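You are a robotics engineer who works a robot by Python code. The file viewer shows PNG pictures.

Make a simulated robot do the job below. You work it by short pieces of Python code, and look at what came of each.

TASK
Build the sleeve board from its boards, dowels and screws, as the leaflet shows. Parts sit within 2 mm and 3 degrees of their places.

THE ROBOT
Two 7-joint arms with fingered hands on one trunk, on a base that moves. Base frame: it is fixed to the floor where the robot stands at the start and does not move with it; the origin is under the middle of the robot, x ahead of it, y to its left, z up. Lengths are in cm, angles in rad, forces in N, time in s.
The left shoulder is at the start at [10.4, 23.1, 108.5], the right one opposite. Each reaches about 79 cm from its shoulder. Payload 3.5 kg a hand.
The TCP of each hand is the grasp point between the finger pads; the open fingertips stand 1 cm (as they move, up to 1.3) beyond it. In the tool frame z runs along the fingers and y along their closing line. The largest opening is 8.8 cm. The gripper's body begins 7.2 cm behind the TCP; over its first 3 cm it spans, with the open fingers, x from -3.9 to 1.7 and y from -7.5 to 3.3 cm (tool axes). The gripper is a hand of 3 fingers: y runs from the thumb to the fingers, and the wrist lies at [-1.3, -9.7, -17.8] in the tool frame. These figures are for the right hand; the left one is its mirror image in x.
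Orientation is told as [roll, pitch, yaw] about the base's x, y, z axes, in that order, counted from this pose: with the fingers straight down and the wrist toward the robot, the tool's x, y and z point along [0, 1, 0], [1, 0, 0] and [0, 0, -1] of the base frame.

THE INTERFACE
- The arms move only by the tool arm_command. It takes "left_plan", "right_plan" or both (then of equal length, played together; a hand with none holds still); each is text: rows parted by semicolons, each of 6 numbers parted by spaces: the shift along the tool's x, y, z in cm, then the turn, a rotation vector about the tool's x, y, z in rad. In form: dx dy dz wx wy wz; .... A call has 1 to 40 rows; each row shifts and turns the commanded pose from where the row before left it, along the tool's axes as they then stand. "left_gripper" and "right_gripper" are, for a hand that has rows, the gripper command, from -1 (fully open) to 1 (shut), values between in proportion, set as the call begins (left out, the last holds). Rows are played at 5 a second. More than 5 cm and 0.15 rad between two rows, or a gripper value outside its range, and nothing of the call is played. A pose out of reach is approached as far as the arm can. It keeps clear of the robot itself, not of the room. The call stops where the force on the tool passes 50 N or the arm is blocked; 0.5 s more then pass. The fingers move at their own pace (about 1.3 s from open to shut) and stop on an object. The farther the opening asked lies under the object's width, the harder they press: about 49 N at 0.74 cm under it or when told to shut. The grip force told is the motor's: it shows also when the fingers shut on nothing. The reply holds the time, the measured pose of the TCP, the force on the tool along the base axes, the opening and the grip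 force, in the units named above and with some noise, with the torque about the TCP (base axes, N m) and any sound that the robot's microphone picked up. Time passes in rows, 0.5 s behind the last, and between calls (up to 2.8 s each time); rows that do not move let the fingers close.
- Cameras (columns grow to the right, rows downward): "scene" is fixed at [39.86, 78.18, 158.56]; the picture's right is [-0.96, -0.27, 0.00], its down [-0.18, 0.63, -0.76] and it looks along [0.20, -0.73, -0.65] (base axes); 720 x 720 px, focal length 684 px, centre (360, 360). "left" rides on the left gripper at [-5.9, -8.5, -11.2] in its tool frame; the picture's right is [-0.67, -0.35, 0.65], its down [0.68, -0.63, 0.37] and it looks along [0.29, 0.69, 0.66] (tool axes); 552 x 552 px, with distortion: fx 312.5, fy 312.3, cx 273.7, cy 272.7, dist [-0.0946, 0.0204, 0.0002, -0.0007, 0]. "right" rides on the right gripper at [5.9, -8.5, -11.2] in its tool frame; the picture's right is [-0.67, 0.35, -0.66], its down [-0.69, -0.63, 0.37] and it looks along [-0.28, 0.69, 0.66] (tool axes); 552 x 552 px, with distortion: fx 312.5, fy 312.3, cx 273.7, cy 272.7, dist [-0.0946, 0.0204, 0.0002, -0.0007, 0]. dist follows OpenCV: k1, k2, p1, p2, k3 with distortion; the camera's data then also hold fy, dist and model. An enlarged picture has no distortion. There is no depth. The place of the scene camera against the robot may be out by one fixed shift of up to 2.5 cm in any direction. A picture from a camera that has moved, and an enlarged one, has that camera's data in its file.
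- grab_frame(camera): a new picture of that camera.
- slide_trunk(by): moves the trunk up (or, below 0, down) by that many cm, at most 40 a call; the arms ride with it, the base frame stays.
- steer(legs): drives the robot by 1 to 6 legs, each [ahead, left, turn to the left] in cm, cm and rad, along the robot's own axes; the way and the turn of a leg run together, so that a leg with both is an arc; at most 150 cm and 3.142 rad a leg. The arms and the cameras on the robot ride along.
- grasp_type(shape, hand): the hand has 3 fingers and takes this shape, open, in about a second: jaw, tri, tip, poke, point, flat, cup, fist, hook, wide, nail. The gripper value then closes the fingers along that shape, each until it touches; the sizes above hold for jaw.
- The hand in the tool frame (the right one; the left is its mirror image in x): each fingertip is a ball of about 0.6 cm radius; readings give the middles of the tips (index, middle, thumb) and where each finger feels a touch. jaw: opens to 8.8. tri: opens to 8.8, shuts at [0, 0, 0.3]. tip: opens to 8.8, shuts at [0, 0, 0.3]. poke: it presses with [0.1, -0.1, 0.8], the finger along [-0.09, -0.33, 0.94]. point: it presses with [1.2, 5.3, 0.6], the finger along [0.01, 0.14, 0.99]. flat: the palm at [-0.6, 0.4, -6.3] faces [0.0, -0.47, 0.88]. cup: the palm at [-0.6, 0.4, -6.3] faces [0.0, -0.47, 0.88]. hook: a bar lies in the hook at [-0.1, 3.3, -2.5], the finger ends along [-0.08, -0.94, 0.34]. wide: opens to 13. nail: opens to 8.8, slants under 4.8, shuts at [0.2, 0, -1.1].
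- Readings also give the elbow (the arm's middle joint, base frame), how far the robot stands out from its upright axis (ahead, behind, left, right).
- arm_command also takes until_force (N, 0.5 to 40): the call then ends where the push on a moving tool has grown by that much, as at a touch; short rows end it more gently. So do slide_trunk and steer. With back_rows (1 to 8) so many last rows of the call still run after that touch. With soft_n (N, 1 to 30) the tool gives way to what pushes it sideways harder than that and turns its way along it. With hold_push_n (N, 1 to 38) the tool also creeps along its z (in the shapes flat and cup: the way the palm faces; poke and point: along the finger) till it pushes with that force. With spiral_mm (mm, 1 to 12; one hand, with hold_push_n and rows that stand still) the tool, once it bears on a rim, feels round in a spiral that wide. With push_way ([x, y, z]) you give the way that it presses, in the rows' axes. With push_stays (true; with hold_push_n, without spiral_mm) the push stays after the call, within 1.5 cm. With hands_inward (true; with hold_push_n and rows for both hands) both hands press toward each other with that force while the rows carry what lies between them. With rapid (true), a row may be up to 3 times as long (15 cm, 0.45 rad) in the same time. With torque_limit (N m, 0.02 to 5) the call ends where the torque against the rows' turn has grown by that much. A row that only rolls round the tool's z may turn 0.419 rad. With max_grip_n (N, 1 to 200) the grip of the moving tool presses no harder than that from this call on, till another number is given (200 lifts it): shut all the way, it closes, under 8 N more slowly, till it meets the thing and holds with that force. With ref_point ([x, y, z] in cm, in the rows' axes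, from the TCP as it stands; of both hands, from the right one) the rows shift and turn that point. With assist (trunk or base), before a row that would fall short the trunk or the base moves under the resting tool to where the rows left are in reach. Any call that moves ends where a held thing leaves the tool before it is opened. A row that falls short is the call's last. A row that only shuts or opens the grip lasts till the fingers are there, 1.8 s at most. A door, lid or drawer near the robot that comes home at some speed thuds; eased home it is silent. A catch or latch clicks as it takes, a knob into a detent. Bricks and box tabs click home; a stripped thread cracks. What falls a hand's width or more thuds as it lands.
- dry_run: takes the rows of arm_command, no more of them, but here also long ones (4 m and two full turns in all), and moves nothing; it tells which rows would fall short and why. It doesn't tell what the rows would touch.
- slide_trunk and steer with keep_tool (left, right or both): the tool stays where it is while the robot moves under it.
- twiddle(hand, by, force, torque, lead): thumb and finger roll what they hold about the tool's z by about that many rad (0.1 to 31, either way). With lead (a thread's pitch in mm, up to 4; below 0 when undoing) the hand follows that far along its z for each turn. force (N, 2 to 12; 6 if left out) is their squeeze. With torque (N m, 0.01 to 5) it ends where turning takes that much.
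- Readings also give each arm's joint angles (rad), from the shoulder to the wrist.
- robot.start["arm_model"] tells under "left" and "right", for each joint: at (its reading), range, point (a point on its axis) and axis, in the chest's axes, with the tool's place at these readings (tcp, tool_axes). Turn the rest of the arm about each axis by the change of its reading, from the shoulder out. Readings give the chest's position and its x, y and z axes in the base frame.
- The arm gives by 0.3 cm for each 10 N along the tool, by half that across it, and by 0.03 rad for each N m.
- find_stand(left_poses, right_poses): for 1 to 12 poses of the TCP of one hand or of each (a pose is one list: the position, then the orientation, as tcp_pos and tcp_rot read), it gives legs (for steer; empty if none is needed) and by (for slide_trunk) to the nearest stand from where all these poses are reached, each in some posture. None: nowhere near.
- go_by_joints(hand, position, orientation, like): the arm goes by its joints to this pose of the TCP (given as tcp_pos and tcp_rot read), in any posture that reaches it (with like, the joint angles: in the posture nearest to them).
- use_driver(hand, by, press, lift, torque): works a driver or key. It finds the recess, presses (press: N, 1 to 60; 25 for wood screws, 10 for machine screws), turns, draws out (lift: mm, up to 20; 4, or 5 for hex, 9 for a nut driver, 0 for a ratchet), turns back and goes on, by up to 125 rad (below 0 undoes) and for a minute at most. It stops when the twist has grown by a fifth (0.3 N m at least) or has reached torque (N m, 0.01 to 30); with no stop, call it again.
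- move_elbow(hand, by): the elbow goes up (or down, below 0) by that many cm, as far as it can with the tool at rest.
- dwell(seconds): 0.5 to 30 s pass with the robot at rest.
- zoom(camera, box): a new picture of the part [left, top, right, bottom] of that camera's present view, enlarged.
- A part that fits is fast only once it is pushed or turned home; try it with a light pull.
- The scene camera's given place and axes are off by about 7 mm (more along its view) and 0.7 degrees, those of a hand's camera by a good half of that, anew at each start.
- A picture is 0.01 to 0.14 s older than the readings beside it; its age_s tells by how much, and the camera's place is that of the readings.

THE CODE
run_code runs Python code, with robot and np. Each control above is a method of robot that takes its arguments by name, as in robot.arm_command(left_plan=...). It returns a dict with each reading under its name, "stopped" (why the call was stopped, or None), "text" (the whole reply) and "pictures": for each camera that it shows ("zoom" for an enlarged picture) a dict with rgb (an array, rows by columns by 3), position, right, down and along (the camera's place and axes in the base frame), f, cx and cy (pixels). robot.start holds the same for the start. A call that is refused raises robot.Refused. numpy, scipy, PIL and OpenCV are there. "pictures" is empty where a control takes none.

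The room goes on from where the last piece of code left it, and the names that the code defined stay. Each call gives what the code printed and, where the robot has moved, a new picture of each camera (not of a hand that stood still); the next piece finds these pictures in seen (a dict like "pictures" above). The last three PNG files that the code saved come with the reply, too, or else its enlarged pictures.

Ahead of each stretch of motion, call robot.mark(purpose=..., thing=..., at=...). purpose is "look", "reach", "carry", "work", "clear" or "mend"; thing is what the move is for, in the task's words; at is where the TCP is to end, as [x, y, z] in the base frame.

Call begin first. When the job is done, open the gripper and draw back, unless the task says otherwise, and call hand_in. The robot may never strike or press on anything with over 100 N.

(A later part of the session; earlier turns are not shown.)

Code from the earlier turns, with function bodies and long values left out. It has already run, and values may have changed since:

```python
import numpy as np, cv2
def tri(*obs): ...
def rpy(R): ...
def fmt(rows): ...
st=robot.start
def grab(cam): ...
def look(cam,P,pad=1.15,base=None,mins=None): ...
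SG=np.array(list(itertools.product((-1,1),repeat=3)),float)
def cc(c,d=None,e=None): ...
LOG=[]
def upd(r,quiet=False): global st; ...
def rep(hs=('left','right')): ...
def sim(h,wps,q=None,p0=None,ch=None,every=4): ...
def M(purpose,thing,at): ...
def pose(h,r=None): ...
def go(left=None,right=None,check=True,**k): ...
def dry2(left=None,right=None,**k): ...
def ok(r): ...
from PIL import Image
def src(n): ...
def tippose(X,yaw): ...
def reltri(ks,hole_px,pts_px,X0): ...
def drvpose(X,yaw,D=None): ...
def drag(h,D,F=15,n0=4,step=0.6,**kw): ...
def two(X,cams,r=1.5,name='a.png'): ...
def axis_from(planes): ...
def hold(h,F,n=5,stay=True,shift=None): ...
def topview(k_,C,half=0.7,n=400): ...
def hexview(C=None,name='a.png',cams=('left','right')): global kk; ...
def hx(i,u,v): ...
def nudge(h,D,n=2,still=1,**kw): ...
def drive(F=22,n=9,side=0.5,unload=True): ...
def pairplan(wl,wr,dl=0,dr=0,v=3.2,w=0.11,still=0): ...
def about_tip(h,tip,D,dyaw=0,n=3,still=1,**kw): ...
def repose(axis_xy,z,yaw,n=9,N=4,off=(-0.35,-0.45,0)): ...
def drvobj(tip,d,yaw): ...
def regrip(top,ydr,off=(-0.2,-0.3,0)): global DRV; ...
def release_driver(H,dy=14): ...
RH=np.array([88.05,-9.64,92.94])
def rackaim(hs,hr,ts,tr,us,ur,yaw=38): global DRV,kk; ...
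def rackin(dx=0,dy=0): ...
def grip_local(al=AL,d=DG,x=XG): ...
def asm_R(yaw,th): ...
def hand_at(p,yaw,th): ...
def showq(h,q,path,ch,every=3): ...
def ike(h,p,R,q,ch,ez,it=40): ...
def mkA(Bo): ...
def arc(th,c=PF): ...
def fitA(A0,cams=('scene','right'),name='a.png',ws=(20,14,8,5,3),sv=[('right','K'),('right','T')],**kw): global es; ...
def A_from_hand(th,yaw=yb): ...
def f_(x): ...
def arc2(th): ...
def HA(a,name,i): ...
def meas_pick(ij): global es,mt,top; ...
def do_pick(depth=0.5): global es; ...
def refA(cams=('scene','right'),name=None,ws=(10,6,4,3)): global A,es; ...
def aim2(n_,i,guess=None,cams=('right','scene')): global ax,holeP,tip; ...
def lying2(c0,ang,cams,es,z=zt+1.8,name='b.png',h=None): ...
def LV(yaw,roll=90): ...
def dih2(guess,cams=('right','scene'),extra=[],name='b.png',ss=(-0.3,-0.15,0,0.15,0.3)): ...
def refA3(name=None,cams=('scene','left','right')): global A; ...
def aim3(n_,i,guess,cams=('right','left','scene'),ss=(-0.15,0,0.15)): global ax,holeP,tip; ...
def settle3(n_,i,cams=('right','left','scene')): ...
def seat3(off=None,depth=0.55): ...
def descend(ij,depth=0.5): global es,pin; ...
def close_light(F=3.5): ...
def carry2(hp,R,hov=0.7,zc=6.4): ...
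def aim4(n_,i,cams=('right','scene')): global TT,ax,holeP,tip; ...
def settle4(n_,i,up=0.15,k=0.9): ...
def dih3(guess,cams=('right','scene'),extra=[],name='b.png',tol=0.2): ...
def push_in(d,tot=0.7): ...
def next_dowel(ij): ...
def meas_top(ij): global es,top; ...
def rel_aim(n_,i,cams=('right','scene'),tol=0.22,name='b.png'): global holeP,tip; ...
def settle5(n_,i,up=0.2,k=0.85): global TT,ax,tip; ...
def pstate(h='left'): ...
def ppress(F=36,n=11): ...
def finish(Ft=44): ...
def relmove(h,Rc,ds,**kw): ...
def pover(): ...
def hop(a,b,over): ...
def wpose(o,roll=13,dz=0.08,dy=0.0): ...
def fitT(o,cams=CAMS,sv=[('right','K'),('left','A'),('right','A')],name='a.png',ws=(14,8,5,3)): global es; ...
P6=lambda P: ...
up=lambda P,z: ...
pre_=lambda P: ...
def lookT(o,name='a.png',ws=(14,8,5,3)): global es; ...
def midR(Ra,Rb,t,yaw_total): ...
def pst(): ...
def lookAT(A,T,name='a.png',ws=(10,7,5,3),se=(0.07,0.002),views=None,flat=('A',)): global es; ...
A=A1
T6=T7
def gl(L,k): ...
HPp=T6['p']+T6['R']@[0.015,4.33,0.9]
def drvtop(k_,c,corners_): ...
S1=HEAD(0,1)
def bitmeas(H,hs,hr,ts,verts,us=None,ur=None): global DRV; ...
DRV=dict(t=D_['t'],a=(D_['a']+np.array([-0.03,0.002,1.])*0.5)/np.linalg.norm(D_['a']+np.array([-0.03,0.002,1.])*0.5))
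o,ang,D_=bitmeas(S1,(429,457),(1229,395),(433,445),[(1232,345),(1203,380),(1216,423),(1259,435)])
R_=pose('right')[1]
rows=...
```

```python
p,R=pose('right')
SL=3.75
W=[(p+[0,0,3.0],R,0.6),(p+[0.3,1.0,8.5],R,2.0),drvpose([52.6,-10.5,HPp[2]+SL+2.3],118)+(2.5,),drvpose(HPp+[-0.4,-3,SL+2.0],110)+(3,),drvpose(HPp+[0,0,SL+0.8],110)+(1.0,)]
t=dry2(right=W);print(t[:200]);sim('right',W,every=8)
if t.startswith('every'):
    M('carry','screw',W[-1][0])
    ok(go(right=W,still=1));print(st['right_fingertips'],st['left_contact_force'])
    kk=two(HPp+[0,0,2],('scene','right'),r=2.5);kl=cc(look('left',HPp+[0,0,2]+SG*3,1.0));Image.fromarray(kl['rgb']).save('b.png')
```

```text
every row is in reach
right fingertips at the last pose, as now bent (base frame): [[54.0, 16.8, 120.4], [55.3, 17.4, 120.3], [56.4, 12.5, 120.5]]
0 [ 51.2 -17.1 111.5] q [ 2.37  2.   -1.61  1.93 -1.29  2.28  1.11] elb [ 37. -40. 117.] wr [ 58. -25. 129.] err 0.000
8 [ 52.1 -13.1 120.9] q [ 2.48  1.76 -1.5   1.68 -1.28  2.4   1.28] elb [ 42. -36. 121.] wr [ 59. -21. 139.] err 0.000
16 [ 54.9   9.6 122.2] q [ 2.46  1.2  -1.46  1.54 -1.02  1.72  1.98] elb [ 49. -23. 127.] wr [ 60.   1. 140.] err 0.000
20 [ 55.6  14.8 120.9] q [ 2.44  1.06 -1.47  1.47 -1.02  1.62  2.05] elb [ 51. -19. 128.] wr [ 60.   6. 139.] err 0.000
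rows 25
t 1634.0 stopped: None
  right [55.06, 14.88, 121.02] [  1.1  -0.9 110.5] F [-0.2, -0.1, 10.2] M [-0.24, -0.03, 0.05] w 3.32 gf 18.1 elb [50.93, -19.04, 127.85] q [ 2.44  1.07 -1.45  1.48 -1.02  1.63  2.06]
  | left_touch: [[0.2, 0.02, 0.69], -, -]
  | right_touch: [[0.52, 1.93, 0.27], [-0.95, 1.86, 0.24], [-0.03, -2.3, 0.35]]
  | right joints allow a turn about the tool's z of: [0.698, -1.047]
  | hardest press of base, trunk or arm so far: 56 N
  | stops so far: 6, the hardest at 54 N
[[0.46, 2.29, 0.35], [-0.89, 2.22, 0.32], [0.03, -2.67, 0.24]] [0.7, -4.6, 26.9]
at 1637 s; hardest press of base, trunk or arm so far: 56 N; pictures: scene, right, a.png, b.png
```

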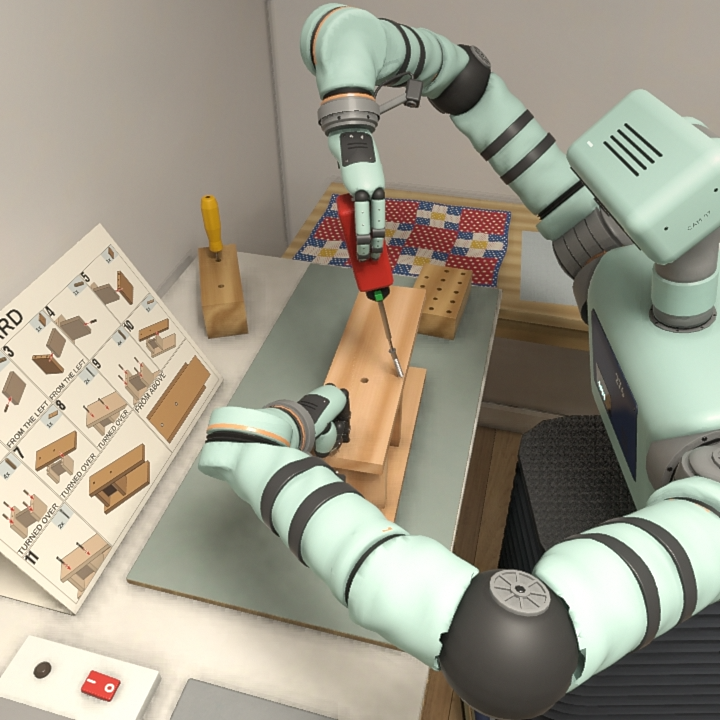

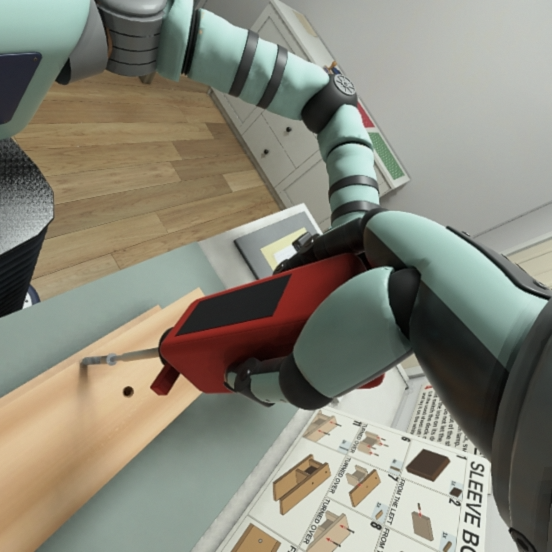

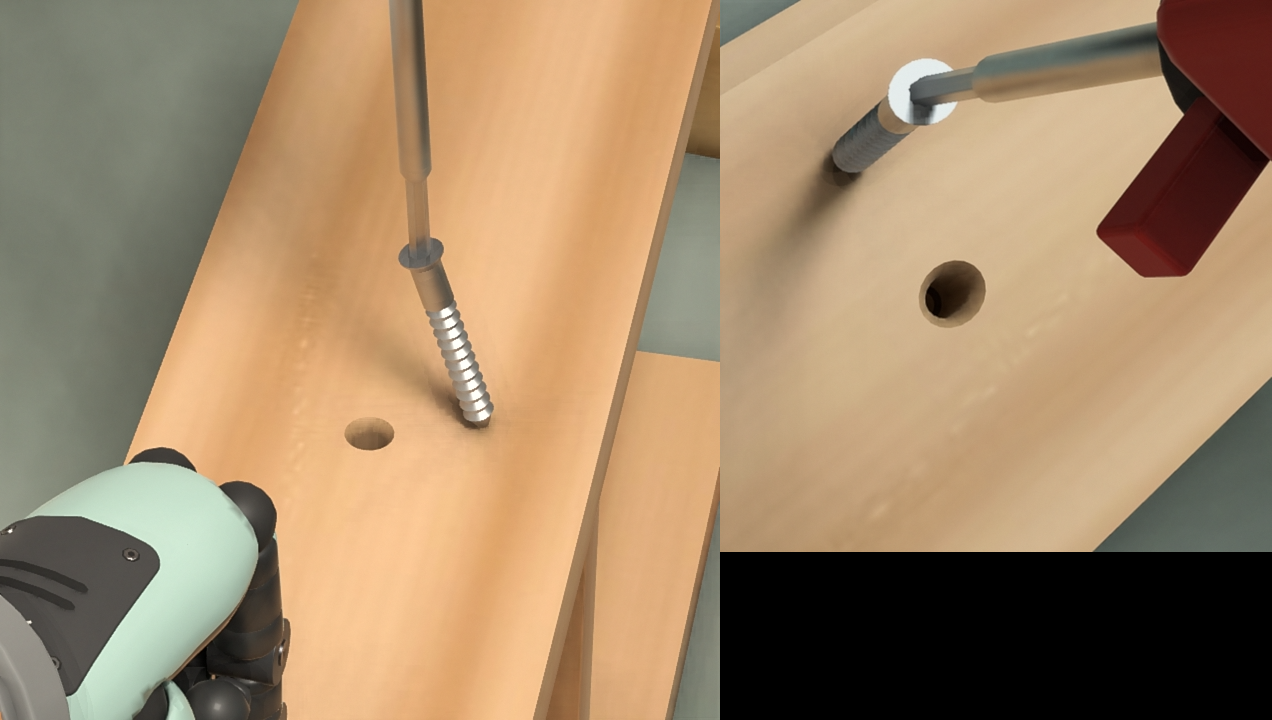

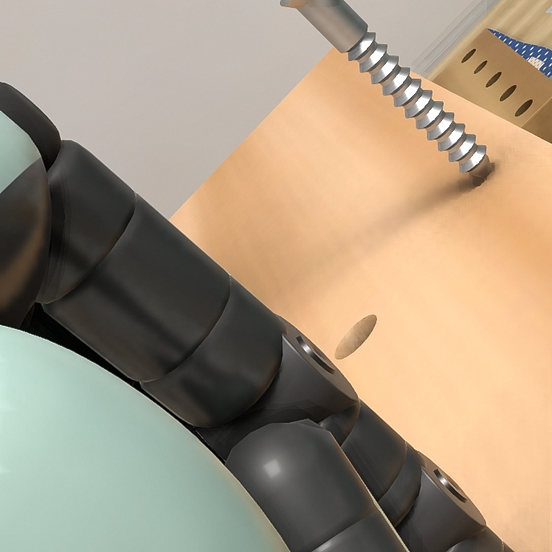

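```python
kk=two(HPp+[-3,0,2.5],('scene','right'),r=4);kl=cc(look('left',HPp+[-3,0,3]+SG*4,1.0));Image.fromarray(kl['rgb']).save('b.png')
r=grab('scene');print(r.keys())
```

```text
dict_keys(['position', 'right', 'down', 'along', 'f', 'cx', 'cy', 'age_s', 'rgb', 'cam'])
at 1637 s; hardest press of base, trunk or arm so far: 56 N; pictures: a.png, b.png
```

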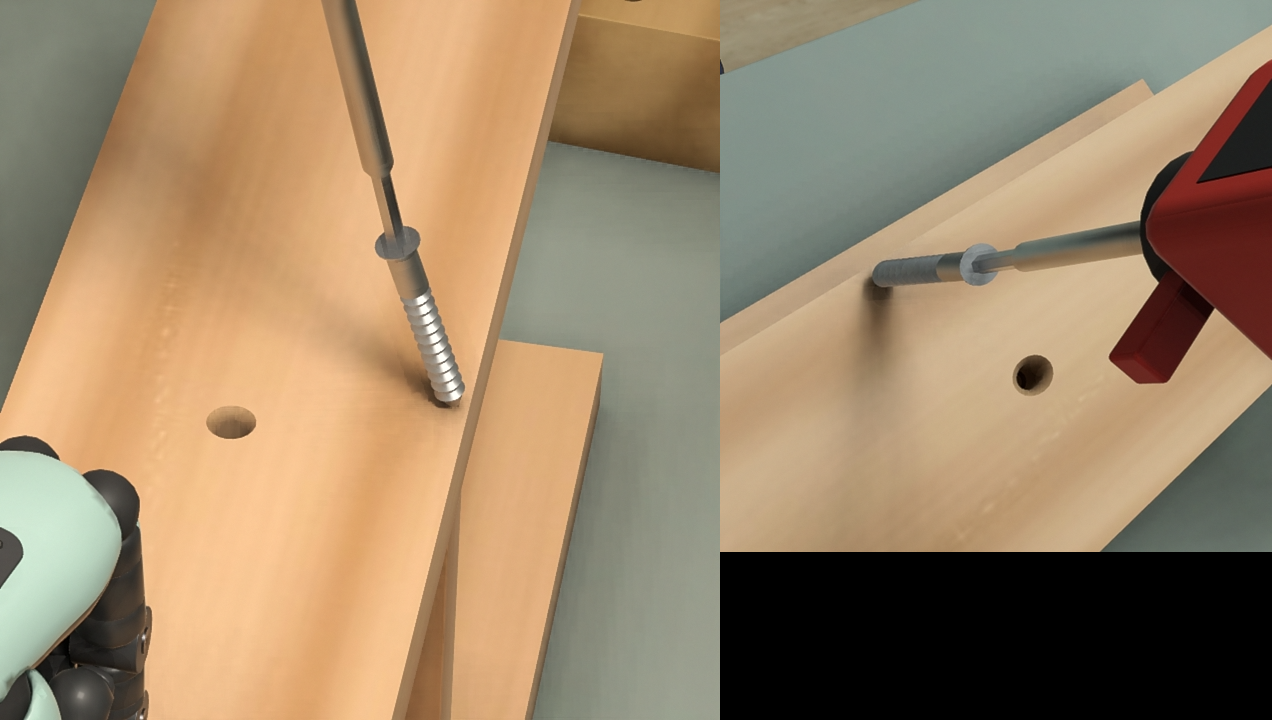

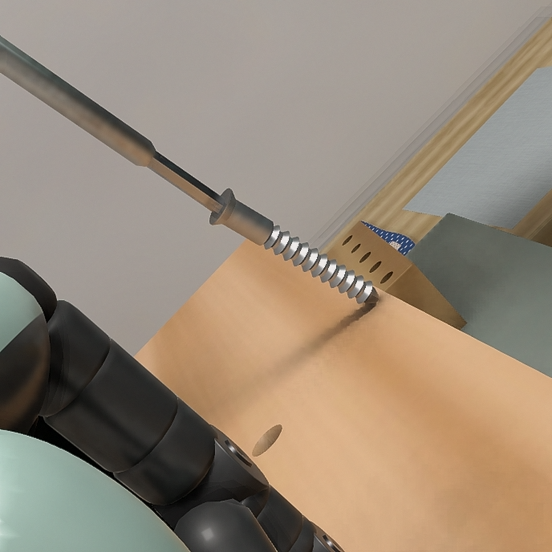

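```python
M('mend','screw',pose('right')[0]+[0,0,1.6])
nudge('right',[0,0,1.6],n=3,still=1);rep(('right',));print(st['right_fingertips'])
kk=two(HPp+[-3,0,6],('scene','right'),r=5.5);kl=cc(look('left',HPp+[-3,0,6]+SG*5.5,1.0));Image.fromarray(kl['rgb']).save('b.png')
```

```text
t 1639.0 stopped: None
  right [55.16, 14.91, 122.24] [  1.1  -1.  110.5] F [-0.5, -0.2, -3.8] M [-0.01, 0.01, 0.0] w 3.26 gf 18.4 elb [50.7, -18.39, 128.29] q [ 2.46  1.06 -1.45  1.45 -1.02  1.67  2.04]
  | left_touch: [[0.13, -0.05, 0.68], -, -]
  | right_touch: [[0.52, 2.04, 0.29], [-0.9, 1.89, 0.25], [0.12, -2.22, 0.34]]
  | right joints allow a turn about the tool's z of: [0.698, -0.873]
  | hardest press of base, trunk or arm so far: 56 N
  | stops so far: 6, the hardest at 54 N
[[0.46, 2.29, 0.35], [-0.98, 2.24, 0.44], [0.13, -2.5, 0.3]]
at 1639 s; hardest press of base, trunk or arm so far: 56 N; pictures: scene, right, a.png, b.png
```

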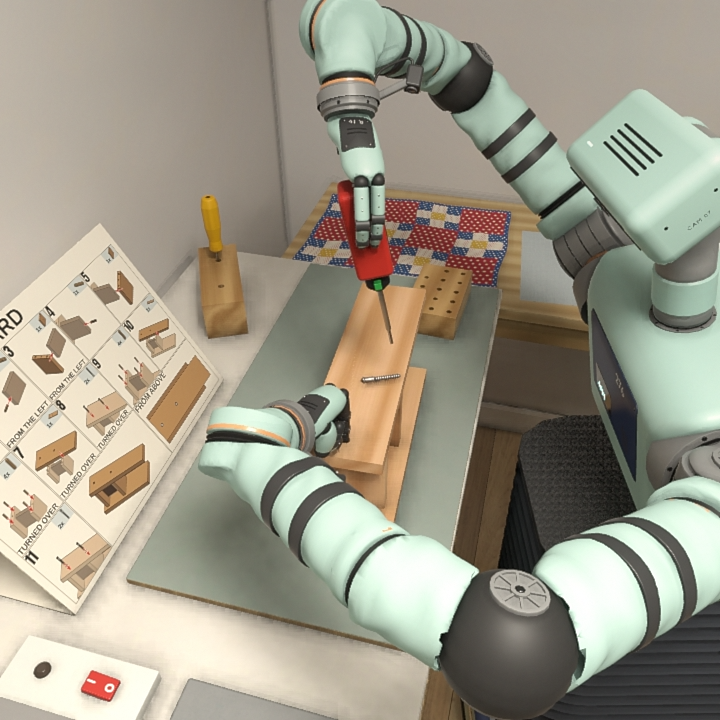

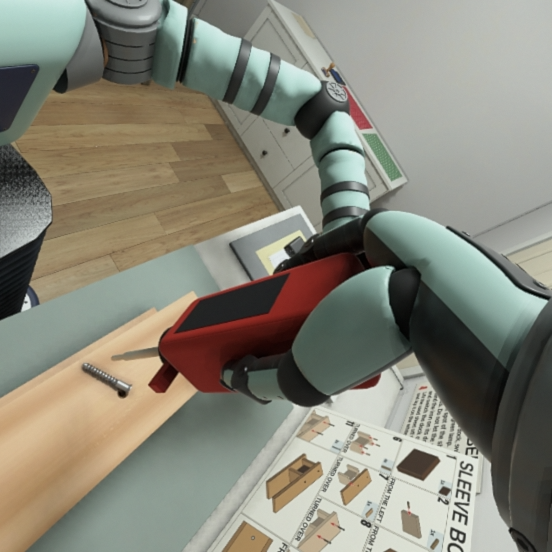

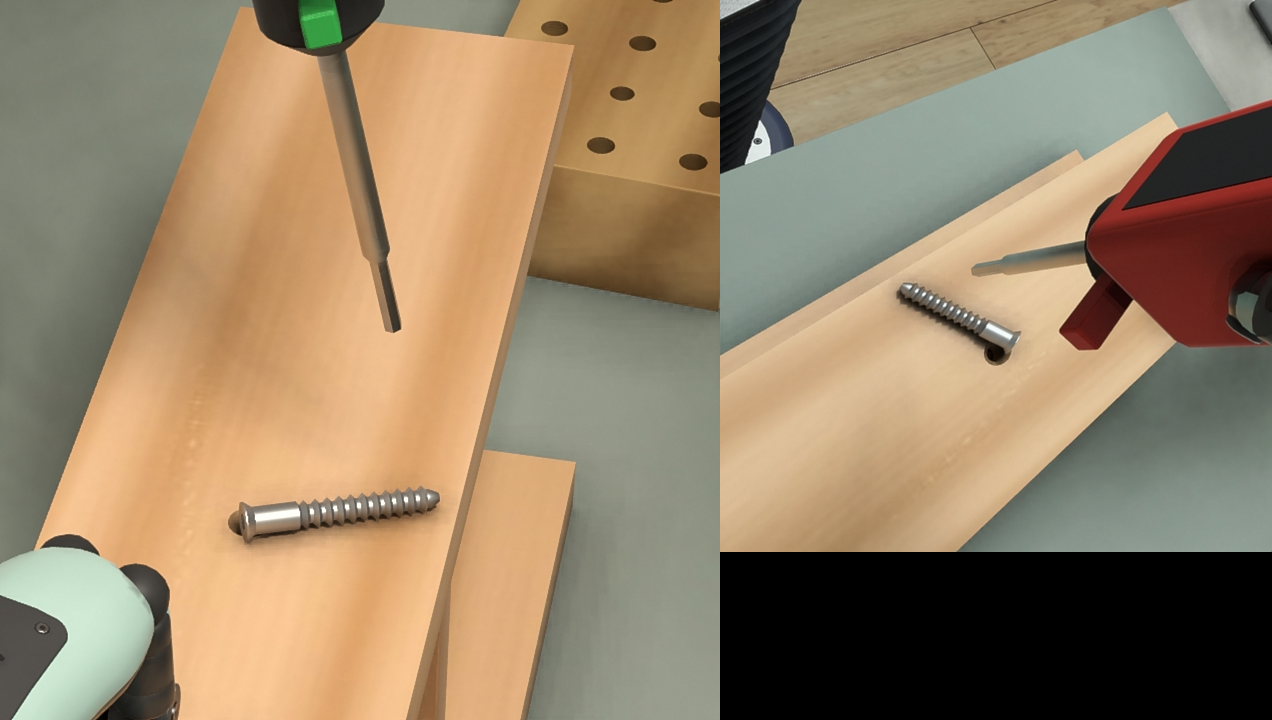

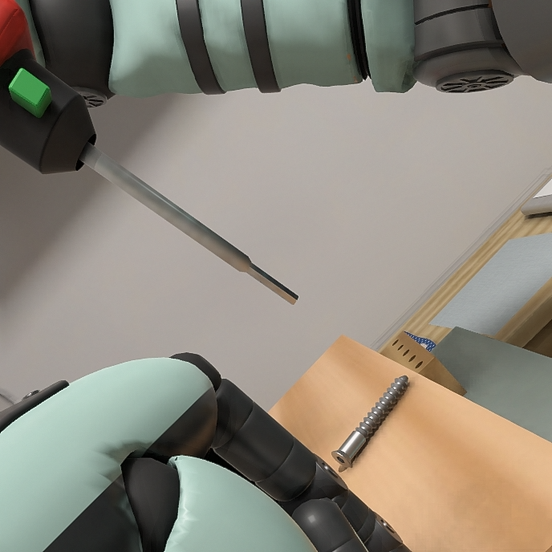

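```python
import types
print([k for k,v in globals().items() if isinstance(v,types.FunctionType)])
def entry(L,h):
    return f"{L['clock']} {h[0]} {L.get(h+'_shape')} {np.round(L[h+'_tcp_pos'],2)} {np.degrees(L[h+'_tcp_rot']).round(0)} F{np.round(L[h+'_contact_force'],0)} w{L[h+'_grip_width']} gf{L[h+'_gripper_force']} {L[h+'_fingertips']} q{np.round(L[h+'_joint angles'],1)}"
for i,L in enumerate(LOG):
    for h in ('left','right'):
        if L.get(h+'_shape')=='nail' and (i==0 or np.linalg.norm(np.array(L[h+'_tcp_pos'])-LOG[i-1][h+'_tcp_pos'])>0.2 or abs(L[h+'_grip_width']-LOG[i-1][h+'_grip_width'])>0.15): print(i,entry(L,h))
```

```text
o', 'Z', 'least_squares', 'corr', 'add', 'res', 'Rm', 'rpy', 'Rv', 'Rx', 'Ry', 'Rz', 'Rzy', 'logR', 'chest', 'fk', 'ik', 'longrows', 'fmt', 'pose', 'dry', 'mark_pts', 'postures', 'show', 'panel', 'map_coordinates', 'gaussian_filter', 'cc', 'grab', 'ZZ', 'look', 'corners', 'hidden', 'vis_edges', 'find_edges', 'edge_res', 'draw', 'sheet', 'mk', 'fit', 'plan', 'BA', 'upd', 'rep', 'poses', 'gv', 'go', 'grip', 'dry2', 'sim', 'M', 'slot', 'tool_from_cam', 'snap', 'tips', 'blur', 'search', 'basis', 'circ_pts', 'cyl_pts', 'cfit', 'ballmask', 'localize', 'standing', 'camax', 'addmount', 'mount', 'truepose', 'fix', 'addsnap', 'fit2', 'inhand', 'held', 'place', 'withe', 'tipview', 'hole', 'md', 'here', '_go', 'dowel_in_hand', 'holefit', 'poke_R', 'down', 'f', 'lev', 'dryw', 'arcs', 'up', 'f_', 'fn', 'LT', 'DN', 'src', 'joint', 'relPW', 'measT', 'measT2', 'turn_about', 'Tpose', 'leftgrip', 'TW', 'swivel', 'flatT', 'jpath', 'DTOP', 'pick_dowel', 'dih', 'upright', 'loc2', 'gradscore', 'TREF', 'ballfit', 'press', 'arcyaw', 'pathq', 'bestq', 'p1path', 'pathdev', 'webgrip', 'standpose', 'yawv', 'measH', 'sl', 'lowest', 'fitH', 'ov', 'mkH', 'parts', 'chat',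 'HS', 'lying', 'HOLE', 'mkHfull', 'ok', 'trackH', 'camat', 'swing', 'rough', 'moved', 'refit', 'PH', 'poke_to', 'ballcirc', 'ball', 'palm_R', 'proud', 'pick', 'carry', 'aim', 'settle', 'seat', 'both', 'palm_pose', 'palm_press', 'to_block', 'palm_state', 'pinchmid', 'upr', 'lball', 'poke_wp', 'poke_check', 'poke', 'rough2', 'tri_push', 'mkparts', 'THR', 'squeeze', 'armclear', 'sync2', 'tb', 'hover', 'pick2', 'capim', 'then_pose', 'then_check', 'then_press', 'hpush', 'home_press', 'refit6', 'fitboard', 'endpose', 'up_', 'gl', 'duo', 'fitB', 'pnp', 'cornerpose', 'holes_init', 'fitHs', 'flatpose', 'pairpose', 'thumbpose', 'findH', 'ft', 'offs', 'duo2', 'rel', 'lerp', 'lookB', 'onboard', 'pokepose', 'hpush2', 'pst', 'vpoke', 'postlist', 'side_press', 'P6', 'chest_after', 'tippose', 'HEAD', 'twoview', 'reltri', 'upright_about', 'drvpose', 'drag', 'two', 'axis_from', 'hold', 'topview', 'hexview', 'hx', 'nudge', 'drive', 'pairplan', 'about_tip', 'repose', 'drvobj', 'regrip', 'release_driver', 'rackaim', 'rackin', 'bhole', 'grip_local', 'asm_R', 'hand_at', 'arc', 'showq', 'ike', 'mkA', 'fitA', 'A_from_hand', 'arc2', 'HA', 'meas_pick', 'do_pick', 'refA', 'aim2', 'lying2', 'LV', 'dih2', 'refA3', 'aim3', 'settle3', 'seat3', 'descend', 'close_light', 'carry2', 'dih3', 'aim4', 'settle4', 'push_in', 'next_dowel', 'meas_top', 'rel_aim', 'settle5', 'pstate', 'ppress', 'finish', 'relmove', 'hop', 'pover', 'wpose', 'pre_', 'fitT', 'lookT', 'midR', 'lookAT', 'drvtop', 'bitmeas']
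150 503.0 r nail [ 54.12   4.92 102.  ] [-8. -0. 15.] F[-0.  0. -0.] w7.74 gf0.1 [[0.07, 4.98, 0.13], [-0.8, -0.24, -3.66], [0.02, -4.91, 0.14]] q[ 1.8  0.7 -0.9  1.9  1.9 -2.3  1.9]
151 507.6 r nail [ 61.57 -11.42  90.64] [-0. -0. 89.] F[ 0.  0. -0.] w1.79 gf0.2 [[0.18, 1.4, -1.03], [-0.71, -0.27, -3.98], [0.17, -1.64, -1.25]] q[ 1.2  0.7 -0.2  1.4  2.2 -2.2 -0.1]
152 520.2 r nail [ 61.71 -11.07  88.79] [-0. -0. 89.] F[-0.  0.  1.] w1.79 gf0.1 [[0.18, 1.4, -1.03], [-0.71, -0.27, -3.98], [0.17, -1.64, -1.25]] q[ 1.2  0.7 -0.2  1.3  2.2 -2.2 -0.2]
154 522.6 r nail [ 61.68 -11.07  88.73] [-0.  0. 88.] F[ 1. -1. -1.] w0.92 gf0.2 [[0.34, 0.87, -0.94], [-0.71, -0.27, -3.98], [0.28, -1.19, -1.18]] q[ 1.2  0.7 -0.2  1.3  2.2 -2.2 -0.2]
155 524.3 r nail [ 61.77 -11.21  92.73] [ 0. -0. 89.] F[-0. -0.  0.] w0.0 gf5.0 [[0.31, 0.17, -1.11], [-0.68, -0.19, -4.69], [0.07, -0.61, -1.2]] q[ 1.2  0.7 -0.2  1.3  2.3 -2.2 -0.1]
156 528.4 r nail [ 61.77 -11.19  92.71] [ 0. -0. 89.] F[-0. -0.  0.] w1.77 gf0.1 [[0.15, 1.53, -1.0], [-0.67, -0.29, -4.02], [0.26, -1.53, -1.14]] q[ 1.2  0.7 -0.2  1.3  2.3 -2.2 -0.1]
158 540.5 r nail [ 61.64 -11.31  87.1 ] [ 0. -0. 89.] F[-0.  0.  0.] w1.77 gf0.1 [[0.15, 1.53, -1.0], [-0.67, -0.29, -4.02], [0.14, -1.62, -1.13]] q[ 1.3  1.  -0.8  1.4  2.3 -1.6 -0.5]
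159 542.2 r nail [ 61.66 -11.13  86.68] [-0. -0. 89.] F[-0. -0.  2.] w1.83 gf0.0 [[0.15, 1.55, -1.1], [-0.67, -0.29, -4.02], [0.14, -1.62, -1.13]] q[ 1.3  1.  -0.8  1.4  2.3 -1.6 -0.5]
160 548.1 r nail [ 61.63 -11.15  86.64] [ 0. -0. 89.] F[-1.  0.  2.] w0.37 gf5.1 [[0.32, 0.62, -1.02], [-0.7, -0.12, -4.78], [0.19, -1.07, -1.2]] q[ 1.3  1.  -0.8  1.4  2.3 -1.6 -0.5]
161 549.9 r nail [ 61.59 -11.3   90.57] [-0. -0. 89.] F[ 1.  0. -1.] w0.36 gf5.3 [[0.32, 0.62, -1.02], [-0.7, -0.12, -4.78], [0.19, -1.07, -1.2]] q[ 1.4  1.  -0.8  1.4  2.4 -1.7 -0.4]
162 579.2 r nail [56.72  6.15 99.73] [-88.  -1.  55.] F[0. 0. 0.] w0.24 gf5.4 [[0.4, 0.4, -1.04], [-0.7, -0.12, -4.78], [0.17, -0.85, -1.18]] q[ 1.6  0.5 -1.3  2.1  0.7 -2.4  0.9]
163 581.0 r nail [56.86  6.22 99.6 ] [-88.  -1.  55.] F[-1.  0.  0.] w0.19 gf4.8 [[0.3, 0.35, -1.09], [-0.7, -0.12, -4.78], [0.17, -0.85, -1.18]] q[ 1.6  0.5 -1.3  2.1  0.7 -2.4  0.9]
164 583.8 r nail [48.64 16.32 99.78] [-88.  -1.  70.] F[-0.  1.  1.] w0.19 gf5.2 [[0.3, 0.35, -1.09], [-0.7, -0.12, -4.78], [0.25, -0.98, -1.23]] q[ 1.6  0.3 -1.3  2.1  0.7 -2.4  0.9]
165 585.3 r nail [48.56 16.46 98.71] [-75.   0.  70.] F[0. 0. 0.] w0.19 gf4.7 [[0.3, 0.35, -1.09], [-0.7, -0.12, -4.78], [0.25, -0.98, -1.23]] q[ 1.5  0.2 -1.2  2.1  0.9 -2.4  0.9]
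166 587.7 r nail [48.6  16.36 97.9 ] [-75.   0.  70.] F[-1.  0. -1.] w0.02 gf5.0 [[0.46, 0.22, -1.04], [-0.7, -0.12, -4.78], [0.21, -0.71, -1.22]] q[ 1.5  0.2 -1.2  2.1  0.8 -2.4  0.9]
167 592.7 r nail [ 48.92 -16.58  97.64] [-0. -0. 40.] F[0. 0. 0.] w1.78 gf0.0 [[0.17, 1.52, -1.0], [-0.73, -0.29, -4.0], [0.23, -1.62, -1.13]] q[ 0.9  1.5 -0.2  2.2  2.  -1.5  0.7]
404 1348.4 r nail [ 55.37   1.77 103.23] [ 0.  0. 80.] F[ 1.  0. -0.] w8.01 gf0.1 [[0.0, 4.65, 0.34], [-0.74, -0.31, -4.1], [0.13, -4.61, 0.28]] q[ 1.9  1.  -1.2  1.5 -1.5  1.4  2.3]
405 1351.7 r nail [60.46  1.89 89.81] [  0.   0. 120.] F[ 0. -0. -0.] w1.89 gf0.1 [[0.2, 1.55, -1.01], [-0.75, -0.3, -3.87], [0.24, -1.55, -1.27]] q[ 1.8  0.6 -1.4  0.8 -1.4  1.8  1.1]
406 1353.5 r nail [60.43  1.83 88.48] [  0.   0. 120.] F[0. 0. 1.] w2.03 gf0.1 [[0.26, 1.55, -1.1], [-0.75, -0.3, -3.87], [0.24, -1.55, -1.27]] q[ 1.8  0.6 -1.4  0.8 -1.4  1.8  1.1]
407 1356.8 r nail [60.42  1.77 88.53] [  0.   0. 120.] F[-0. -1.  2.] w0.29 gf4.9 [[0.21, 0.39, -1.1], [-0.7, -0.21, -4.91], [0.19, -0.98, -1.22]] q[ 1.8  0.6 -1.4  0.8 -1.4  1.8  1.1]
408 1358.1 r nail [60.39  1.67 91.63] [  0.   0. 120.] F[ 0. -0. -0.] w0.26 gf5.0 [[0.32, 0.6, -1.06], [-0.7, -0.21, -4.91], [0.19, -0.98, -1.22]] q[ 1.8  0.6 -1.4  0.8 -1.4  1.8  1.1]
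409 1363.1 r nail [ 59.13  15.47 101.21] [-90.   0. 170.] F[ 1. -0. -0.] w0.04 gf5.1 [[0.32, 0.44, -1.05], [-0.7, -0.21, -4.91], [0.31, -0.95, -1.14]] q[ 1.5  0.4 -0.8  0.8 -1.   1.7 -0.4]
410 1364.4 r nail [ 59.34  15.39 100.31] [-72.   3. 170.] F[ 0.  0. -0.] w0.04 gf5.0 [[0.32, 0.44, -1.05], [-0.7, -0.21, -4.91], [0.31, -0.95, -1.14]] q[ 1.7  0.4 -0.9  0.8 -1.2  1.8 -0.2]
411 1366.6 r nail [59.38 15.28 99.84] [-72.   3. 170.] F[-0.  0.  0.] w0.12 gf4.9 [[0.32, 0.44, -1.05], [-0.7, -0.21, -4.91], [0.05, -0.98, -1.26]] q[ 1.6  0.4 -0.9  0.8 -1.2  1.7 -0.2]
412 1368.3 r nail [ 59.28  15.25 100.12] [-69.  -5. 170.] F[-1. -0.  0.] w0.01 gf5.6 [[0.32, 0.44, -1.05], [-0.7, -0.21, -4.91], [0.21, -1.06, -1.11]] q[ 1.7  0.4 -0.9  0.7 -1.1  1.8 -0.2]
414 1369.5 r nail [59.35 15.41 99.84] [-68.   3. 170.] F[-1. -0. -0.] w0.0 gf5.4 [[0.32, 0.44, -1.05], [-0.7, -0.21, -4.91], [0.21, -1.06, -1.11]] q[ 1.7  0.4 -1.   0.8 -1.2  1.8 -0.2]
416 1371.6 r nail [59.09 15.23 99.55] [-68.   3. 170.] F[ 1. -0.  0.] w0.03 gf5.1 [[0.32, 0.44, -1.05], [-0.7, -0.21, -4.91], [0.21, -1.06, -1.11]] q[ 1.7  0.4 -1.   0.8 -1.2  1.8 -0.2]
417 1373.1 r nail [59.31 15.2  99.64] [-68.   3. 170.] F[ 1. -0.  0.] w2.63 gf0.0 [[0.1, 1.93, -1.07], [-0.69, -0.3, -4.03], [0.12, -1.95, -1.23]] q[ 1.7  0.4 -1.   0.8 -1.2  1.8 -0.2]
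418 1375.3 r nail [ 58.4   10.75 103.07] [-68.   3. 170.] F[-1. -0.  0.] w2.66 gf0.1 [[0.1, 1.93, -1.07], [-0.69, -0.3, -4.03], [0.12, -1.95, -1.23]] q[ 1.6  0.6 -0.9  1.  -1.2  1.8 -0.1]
at 1639 s; hardest press of base, trunk or arm so far: 56 N; pictures: none, as the robot has not moved
```

```python
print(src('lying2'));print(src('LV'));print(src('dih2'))
ZT=HPp[2]
ks=cc(look('scene',HPp+[-2,0,0]+SG*3,1.0));kr=cc(look('right',HPp+[-2,0,0]+SG*3,1.0));kl=cc(look('left',HPp+[-2,0,0]+SG*3,1.0))
def tv(k_,C,half=3.5,n=560): return topview(k_,C,half,n)
C0=np.array([53.8,14.5,ZT+0.33])
Image.fromarray(np.hstack([tv(k_,C0) for k_ in (ks,kr,kl)])).save('a.png')
A1,T7=lookAT(A,T6,name=None,views=[('scene','T'),('left','T'),('right','T'),('scene','A'),('left','A')],ws=(6,4,3))
```

```text
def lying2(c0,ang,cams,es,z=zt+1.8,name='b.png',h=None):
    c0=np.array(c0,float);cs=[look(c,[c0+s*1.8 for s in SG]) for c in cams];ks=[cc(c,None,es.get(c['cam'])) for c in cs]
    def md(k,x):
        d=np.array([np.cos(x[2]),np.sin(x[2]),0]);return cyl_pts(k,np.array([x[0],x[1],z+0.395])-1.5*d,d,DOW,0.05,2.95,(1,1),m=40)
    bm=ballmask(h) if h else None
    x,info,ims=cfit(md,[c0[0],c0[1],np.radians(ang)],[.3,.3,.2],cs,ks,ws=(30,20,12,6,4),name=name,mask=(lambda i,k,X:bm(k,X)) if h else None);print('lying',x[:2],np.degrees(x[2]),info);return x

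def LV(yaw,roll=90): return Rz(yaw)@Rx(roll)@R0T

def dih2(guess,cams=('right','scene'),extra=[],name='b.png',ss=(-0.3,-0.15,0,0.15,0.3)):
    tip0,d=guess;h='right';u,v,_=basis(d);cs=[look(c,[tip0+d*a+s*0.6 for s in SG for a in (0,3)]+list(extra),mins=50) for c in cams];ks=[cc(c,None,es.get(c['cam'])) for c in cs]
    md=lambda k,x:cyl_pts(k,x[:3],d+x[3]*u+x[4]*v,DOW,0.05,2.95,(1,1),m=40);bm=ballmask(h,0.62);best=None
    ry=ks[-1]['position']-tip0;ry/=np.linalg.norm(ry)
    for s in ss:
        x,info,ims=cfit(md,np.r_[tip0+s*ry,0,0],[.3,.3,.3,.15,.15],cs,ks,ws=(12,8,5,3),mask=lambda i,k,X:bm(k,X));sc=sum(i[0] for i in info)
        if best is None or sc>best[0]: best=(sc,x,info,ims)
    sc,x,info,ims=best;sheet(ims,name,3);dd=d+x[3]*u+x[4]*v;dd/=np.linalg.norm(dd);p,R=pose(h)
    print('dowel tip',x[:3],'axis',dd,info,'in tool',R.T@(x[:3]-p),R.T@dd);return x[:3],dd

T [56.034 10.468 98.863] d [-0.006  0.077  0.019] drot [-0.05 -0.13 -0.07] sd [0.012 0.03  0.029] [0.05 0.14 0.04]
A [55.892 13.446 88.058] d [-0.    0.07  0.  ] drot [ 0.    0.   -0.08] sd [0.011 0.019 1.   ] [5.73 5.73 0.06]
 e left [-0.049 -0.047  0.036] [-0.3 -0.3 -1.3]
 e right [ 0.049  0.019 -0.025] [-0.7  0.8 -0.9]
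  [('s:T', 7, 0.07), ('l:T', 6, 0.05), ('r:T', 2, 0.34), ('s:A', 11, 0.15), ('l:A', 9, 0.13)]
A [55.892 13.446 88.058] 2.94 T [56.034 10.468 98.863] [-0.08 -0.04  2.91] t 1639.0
at 1639 s; hardest press of base, trunk or arm so far: 56 N; pictures: a.png
```

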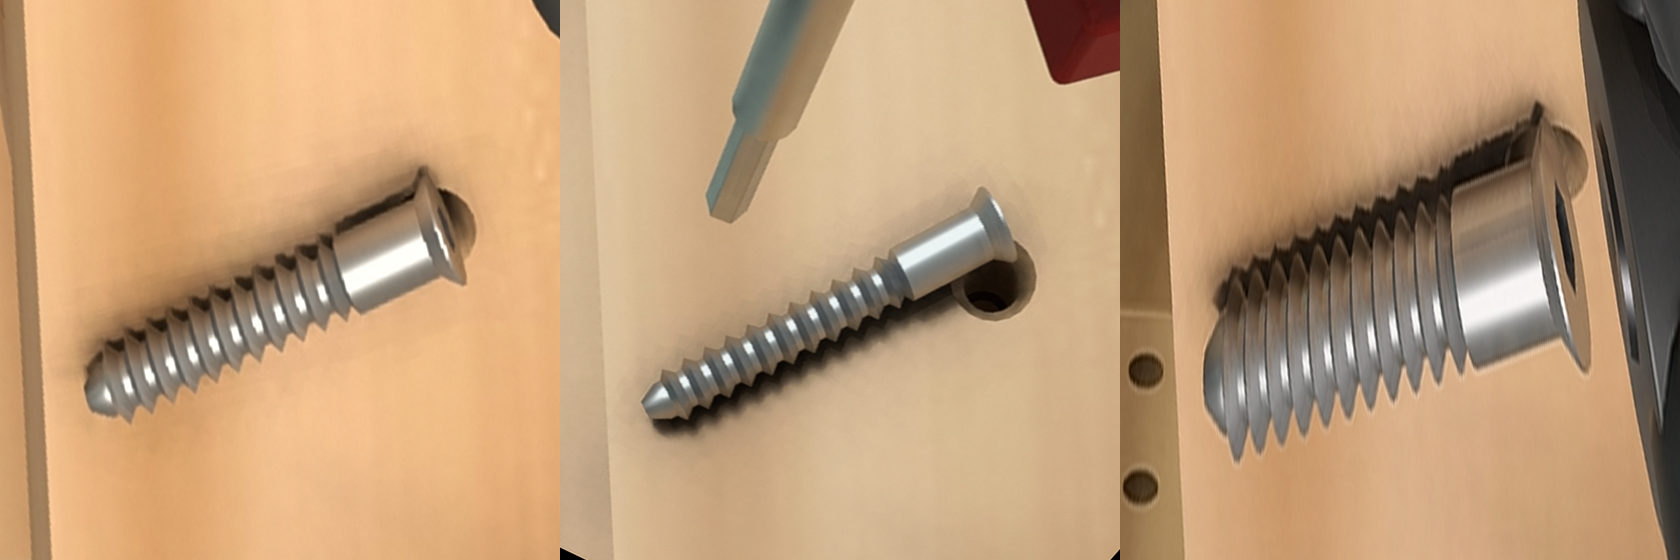

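```python
A=A1;T6=T7;HQ=T6['p']+T6['R']@[0.015,15.13,0.9];HPp=T6['p']+T6['R']@[0.015,4.33,0.9]
X,r_=tri((kk[0],393,329),(kk[1],973-720,271));d=axis_from([(kk[0],(393,329),(330,55)),(kk[1],(253,271),(365,251))]);print(X,r_)
p,R=pose('right');DRV=dict(t=R.T@(X-p),a=R.T@d);print(DRV,DRV['t']-DRV['a']*DRV['t'][2]/DRV['a'][2])
W=[drvpose([60,8,105],95),drvpose([76,-4,102],60),drvpose(RH+[-1.0,0.5,4.5],42)+(3,),drvpose(RH+[0,0,1.6],42)+(1.2,)]
for w_ in W: print(w_[0],np.degrees(rpy(w_[1])).round(1))
t=dry2(right=W);print(t[:200]);sim('right',W,every=4)
```

```text
axis [-0.183 -0.074 -0.98 ] lean [-10.5  -4.2] cond [1.31 0.52]
[ 52.508  13.544 105.639] [0.06, 0.06]
{'t': array([ 2.63 , -0.632, 16.649]), 'a': array([ 0.178, -0.022,  0.984])} [-0.373 -0.268  0.   ]
[ 59.61    8.235 121.861] [-10.2  -1.2  95.1]
[ 75.816  -3.584 118.861] [-10.2  -1.2  60.1]
[ 87.003  -8.687 114.301] [-10.2  -1.2  42.1]
[ 88.003  -9.187 111.401] [-10.2  -1.2  42.1]
every row is in reach
right fingertips at the last pose, as now bent (base frame): [[89.5, -7.5, 111.2], [90.5, -8.6, 111.4], [86.1, -11.1, 111.2]]
0 [ 56.6  12.3 122.3] q [ 2.47  1.16 -1.47  1.53 -1.07  1.6   2.11] elb [ 50. -21. 128.] wr [ 59.   3. 140.] err 0.000
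4 [ 66.7   3.1 120.5] q [ 2.48  1.38 -1.6   1.56 -1.31  1.49  2.29] elb [ 48. -28. 126.] wr [ 63.  -7. 138.] err 0.000
8 [ 78.6  -4.8 117.7] q [ 2.39  1.35 -1.73  1.28 -1.47  1.43  2.39] elb [ 49. -27. 125.] wr [ 71. -12. 135.] err 0.000
12 [ 87.2  -8.8 113.6] q [ 2.24  1.21 -1.77  0.93 -1.47  1.34  2.4 ] elb [ 53. -23. 123.] wr [ 78. -14. 131.] err 0.000
14 [ 88.   -9.2 111.4] q [ 2.19  1.21 -1.76  0.95 -1.46  1.29  2.41] elb [ 53. -24. 122.] wr [ 79. -15. 129.] err 0.000
at 1639 s; hardest press of base, trunk or arm so far: 56 N; pictures: scene
```

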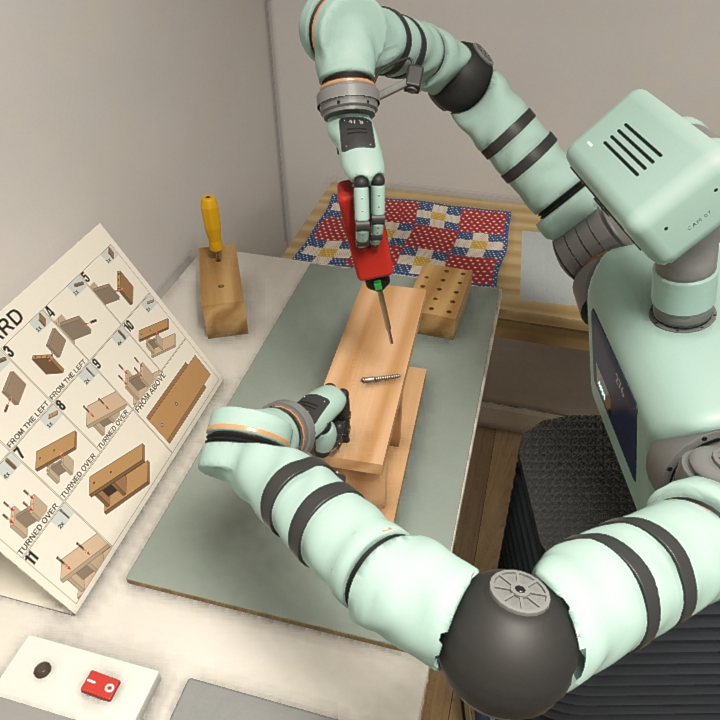

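```python
W[-1]=drvpose(RH+[0,0,1.2],42)+(1.2,)
M('mend','electric driver',W[-1][0])
ok(go(right=W,still=1));print(st['right_fingertips'],st['left_contact_force'])
kk=two(RH+[0,0,1.5],('scene','right'),r=2.5)
```

```text
rows 19
t 1643.7 stopped: None
  right [88.07, -9.31, 111.21] [-10.5  -1.2  41.9] F [-0.1, 0.3, -2.9] M [0.03, 0.05, -0.02] w 3.17 gf 17.9 elb [53.11, -24.0, 121.72] q [ 2.2   1.24 -1.75  0.98 -1.48  1.29  2.43]
  | left_touch: [[0.27, -0.06, 0.65], -, -]
  | right_touch: [[0.43, 1.9, 0.45], [-0.87, 1.98, 0.42], [-0.15, -2.18, 0.29]]
  | right joints allow a turn about the tool's z of: [0.349, -0.349]
  | hardest press of base, trunk or arm so far: 56 N
  | stops so far: 6, the hardest at 54 N
[[0.49, 2.29, 0.44], [-0.98, 2.24, 0.44], [-0.11, -2.62, 0.27]] [-0.9, -3.8, 29.0]
at 1644 s; hardest press of base, trunk or arm so far: 56 N; pictures: scene, right, a.png
```

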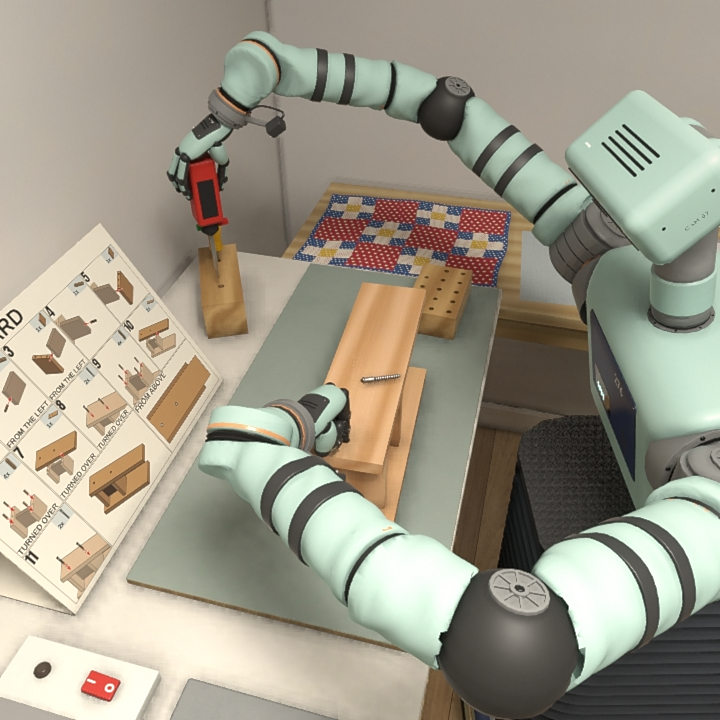

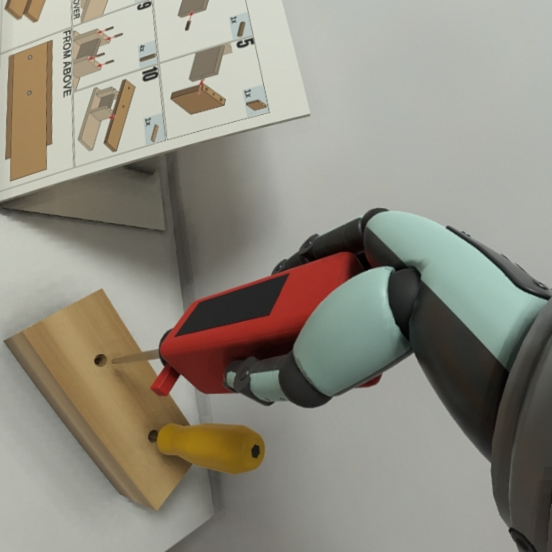

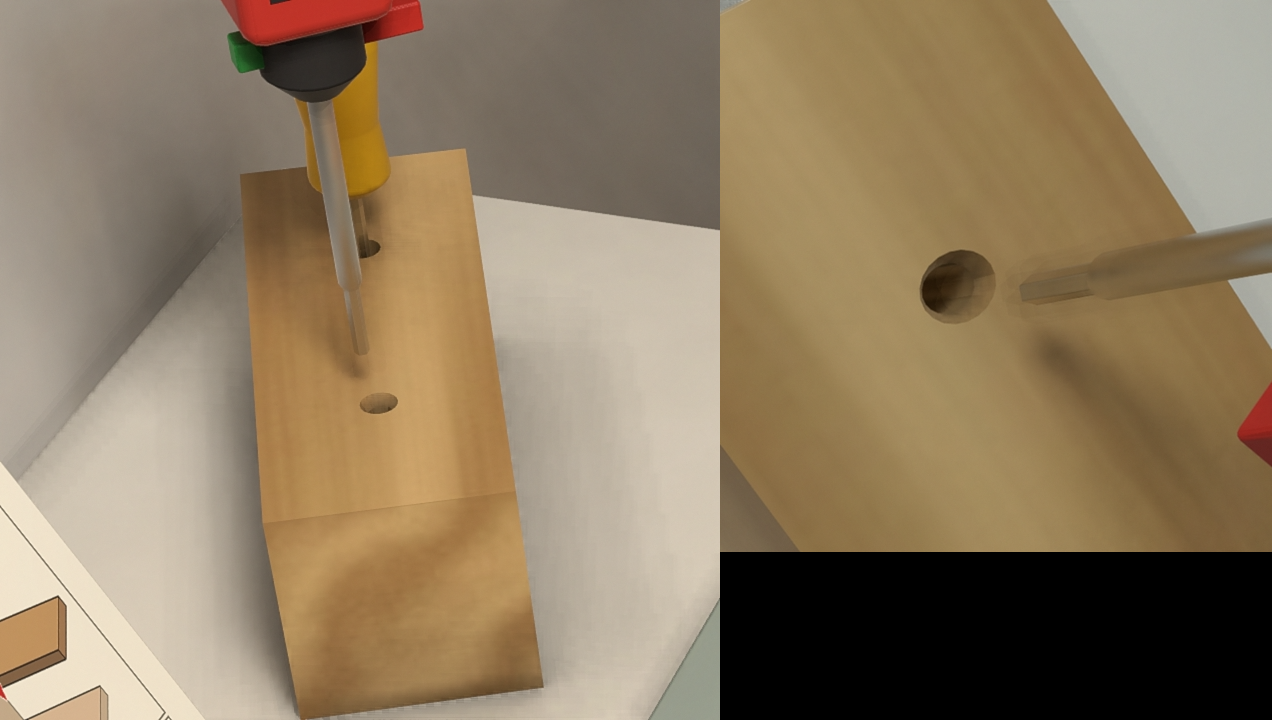

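```python
o=reltri(kk,[(379,403),(238,287)],[[(361,352),(310,289)]],RH)[0];d=axis_from([(kk[0],(361,352),(319,103)),(kk[1],(310,289),(551,246))])
p,R=pose('right');DRV['t']=R.T@(RH+o-p)
def rack_down(o,yaw_add=0):
    R_=pose('right')[1];n1=2
    rows=[np.r_[R_.T@np.array([-o[0]/n1,-o[1]/n1,-(o[2]-0.6)/n1]),0,0,0]]*n1+[np.r_[R_.T@np.array([0,0,-0.3]),0,0,0]]+[np.r_[R_.T@np.array([0,0,-0.5]),0,0,0]]*15
    r=ok(upd(robot.arm_command(right_plan=fmt(rows),until_force=6),True));rep(('right',));t=pose('right')[0]+pose('right')[1]@DRV['t']-RH;print('tip',t);return t[2]<-5.9
if np.linalg.norm(o[:2])<0.6 and np.abs(d[:2]).max()<0.06:
    M('mend','electric driver',p+[-o[0],-o[1],-8]);print(rack_down(o))
```

```text
[ 0.395 -0.214  1.537] [0.027, 0.027]
axis [ 0.004 -0.009 -1.   ] lean [ 0.2 -0.5] cond [1.23 0.7 ]
t 1646.5 stopped: stopped in row 11 (right hand): the force on the tool changed by as much as was asked; the commanded pose now lies on the row's line, as far along as the tool got
  right [87.63, -9.16, 107.11] [-10.4  -1.1  42. ] F [0.4, 0.2, -1.3] M [-0.03, -0.01, 0.01] w 3.17 gf 17.8 elb [52.93, -25.64, 120.33] q [ 2.13  1.3  -1.74  1.13 -1.5   1.17  2.54]
  | left_touch: [[0.18, -0.07, 0.69], -, -]
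  | right_touch: [[0.5, 2.06, 0.43], [-0.93, 1.98, 0.28], [0.05, -2.2, 0.29]]
  | right joints allow a turn about the tool's z of: [0.175, -0.524]
  | hardest press of base, trunk or arm so far: 56 N
  | stops so far: 6, the hardest at 54 N
  | stopped in row 11 (right hand): the force on the tool changed by as much as was asked; the commanded pose now lies on the row's line, as far along as the tool got
tip [-0.079 -0.05  -2.564]
False
at 1646 s; hardest press of base, trunk or arm so far: 56 N; pictures: scene, right
```

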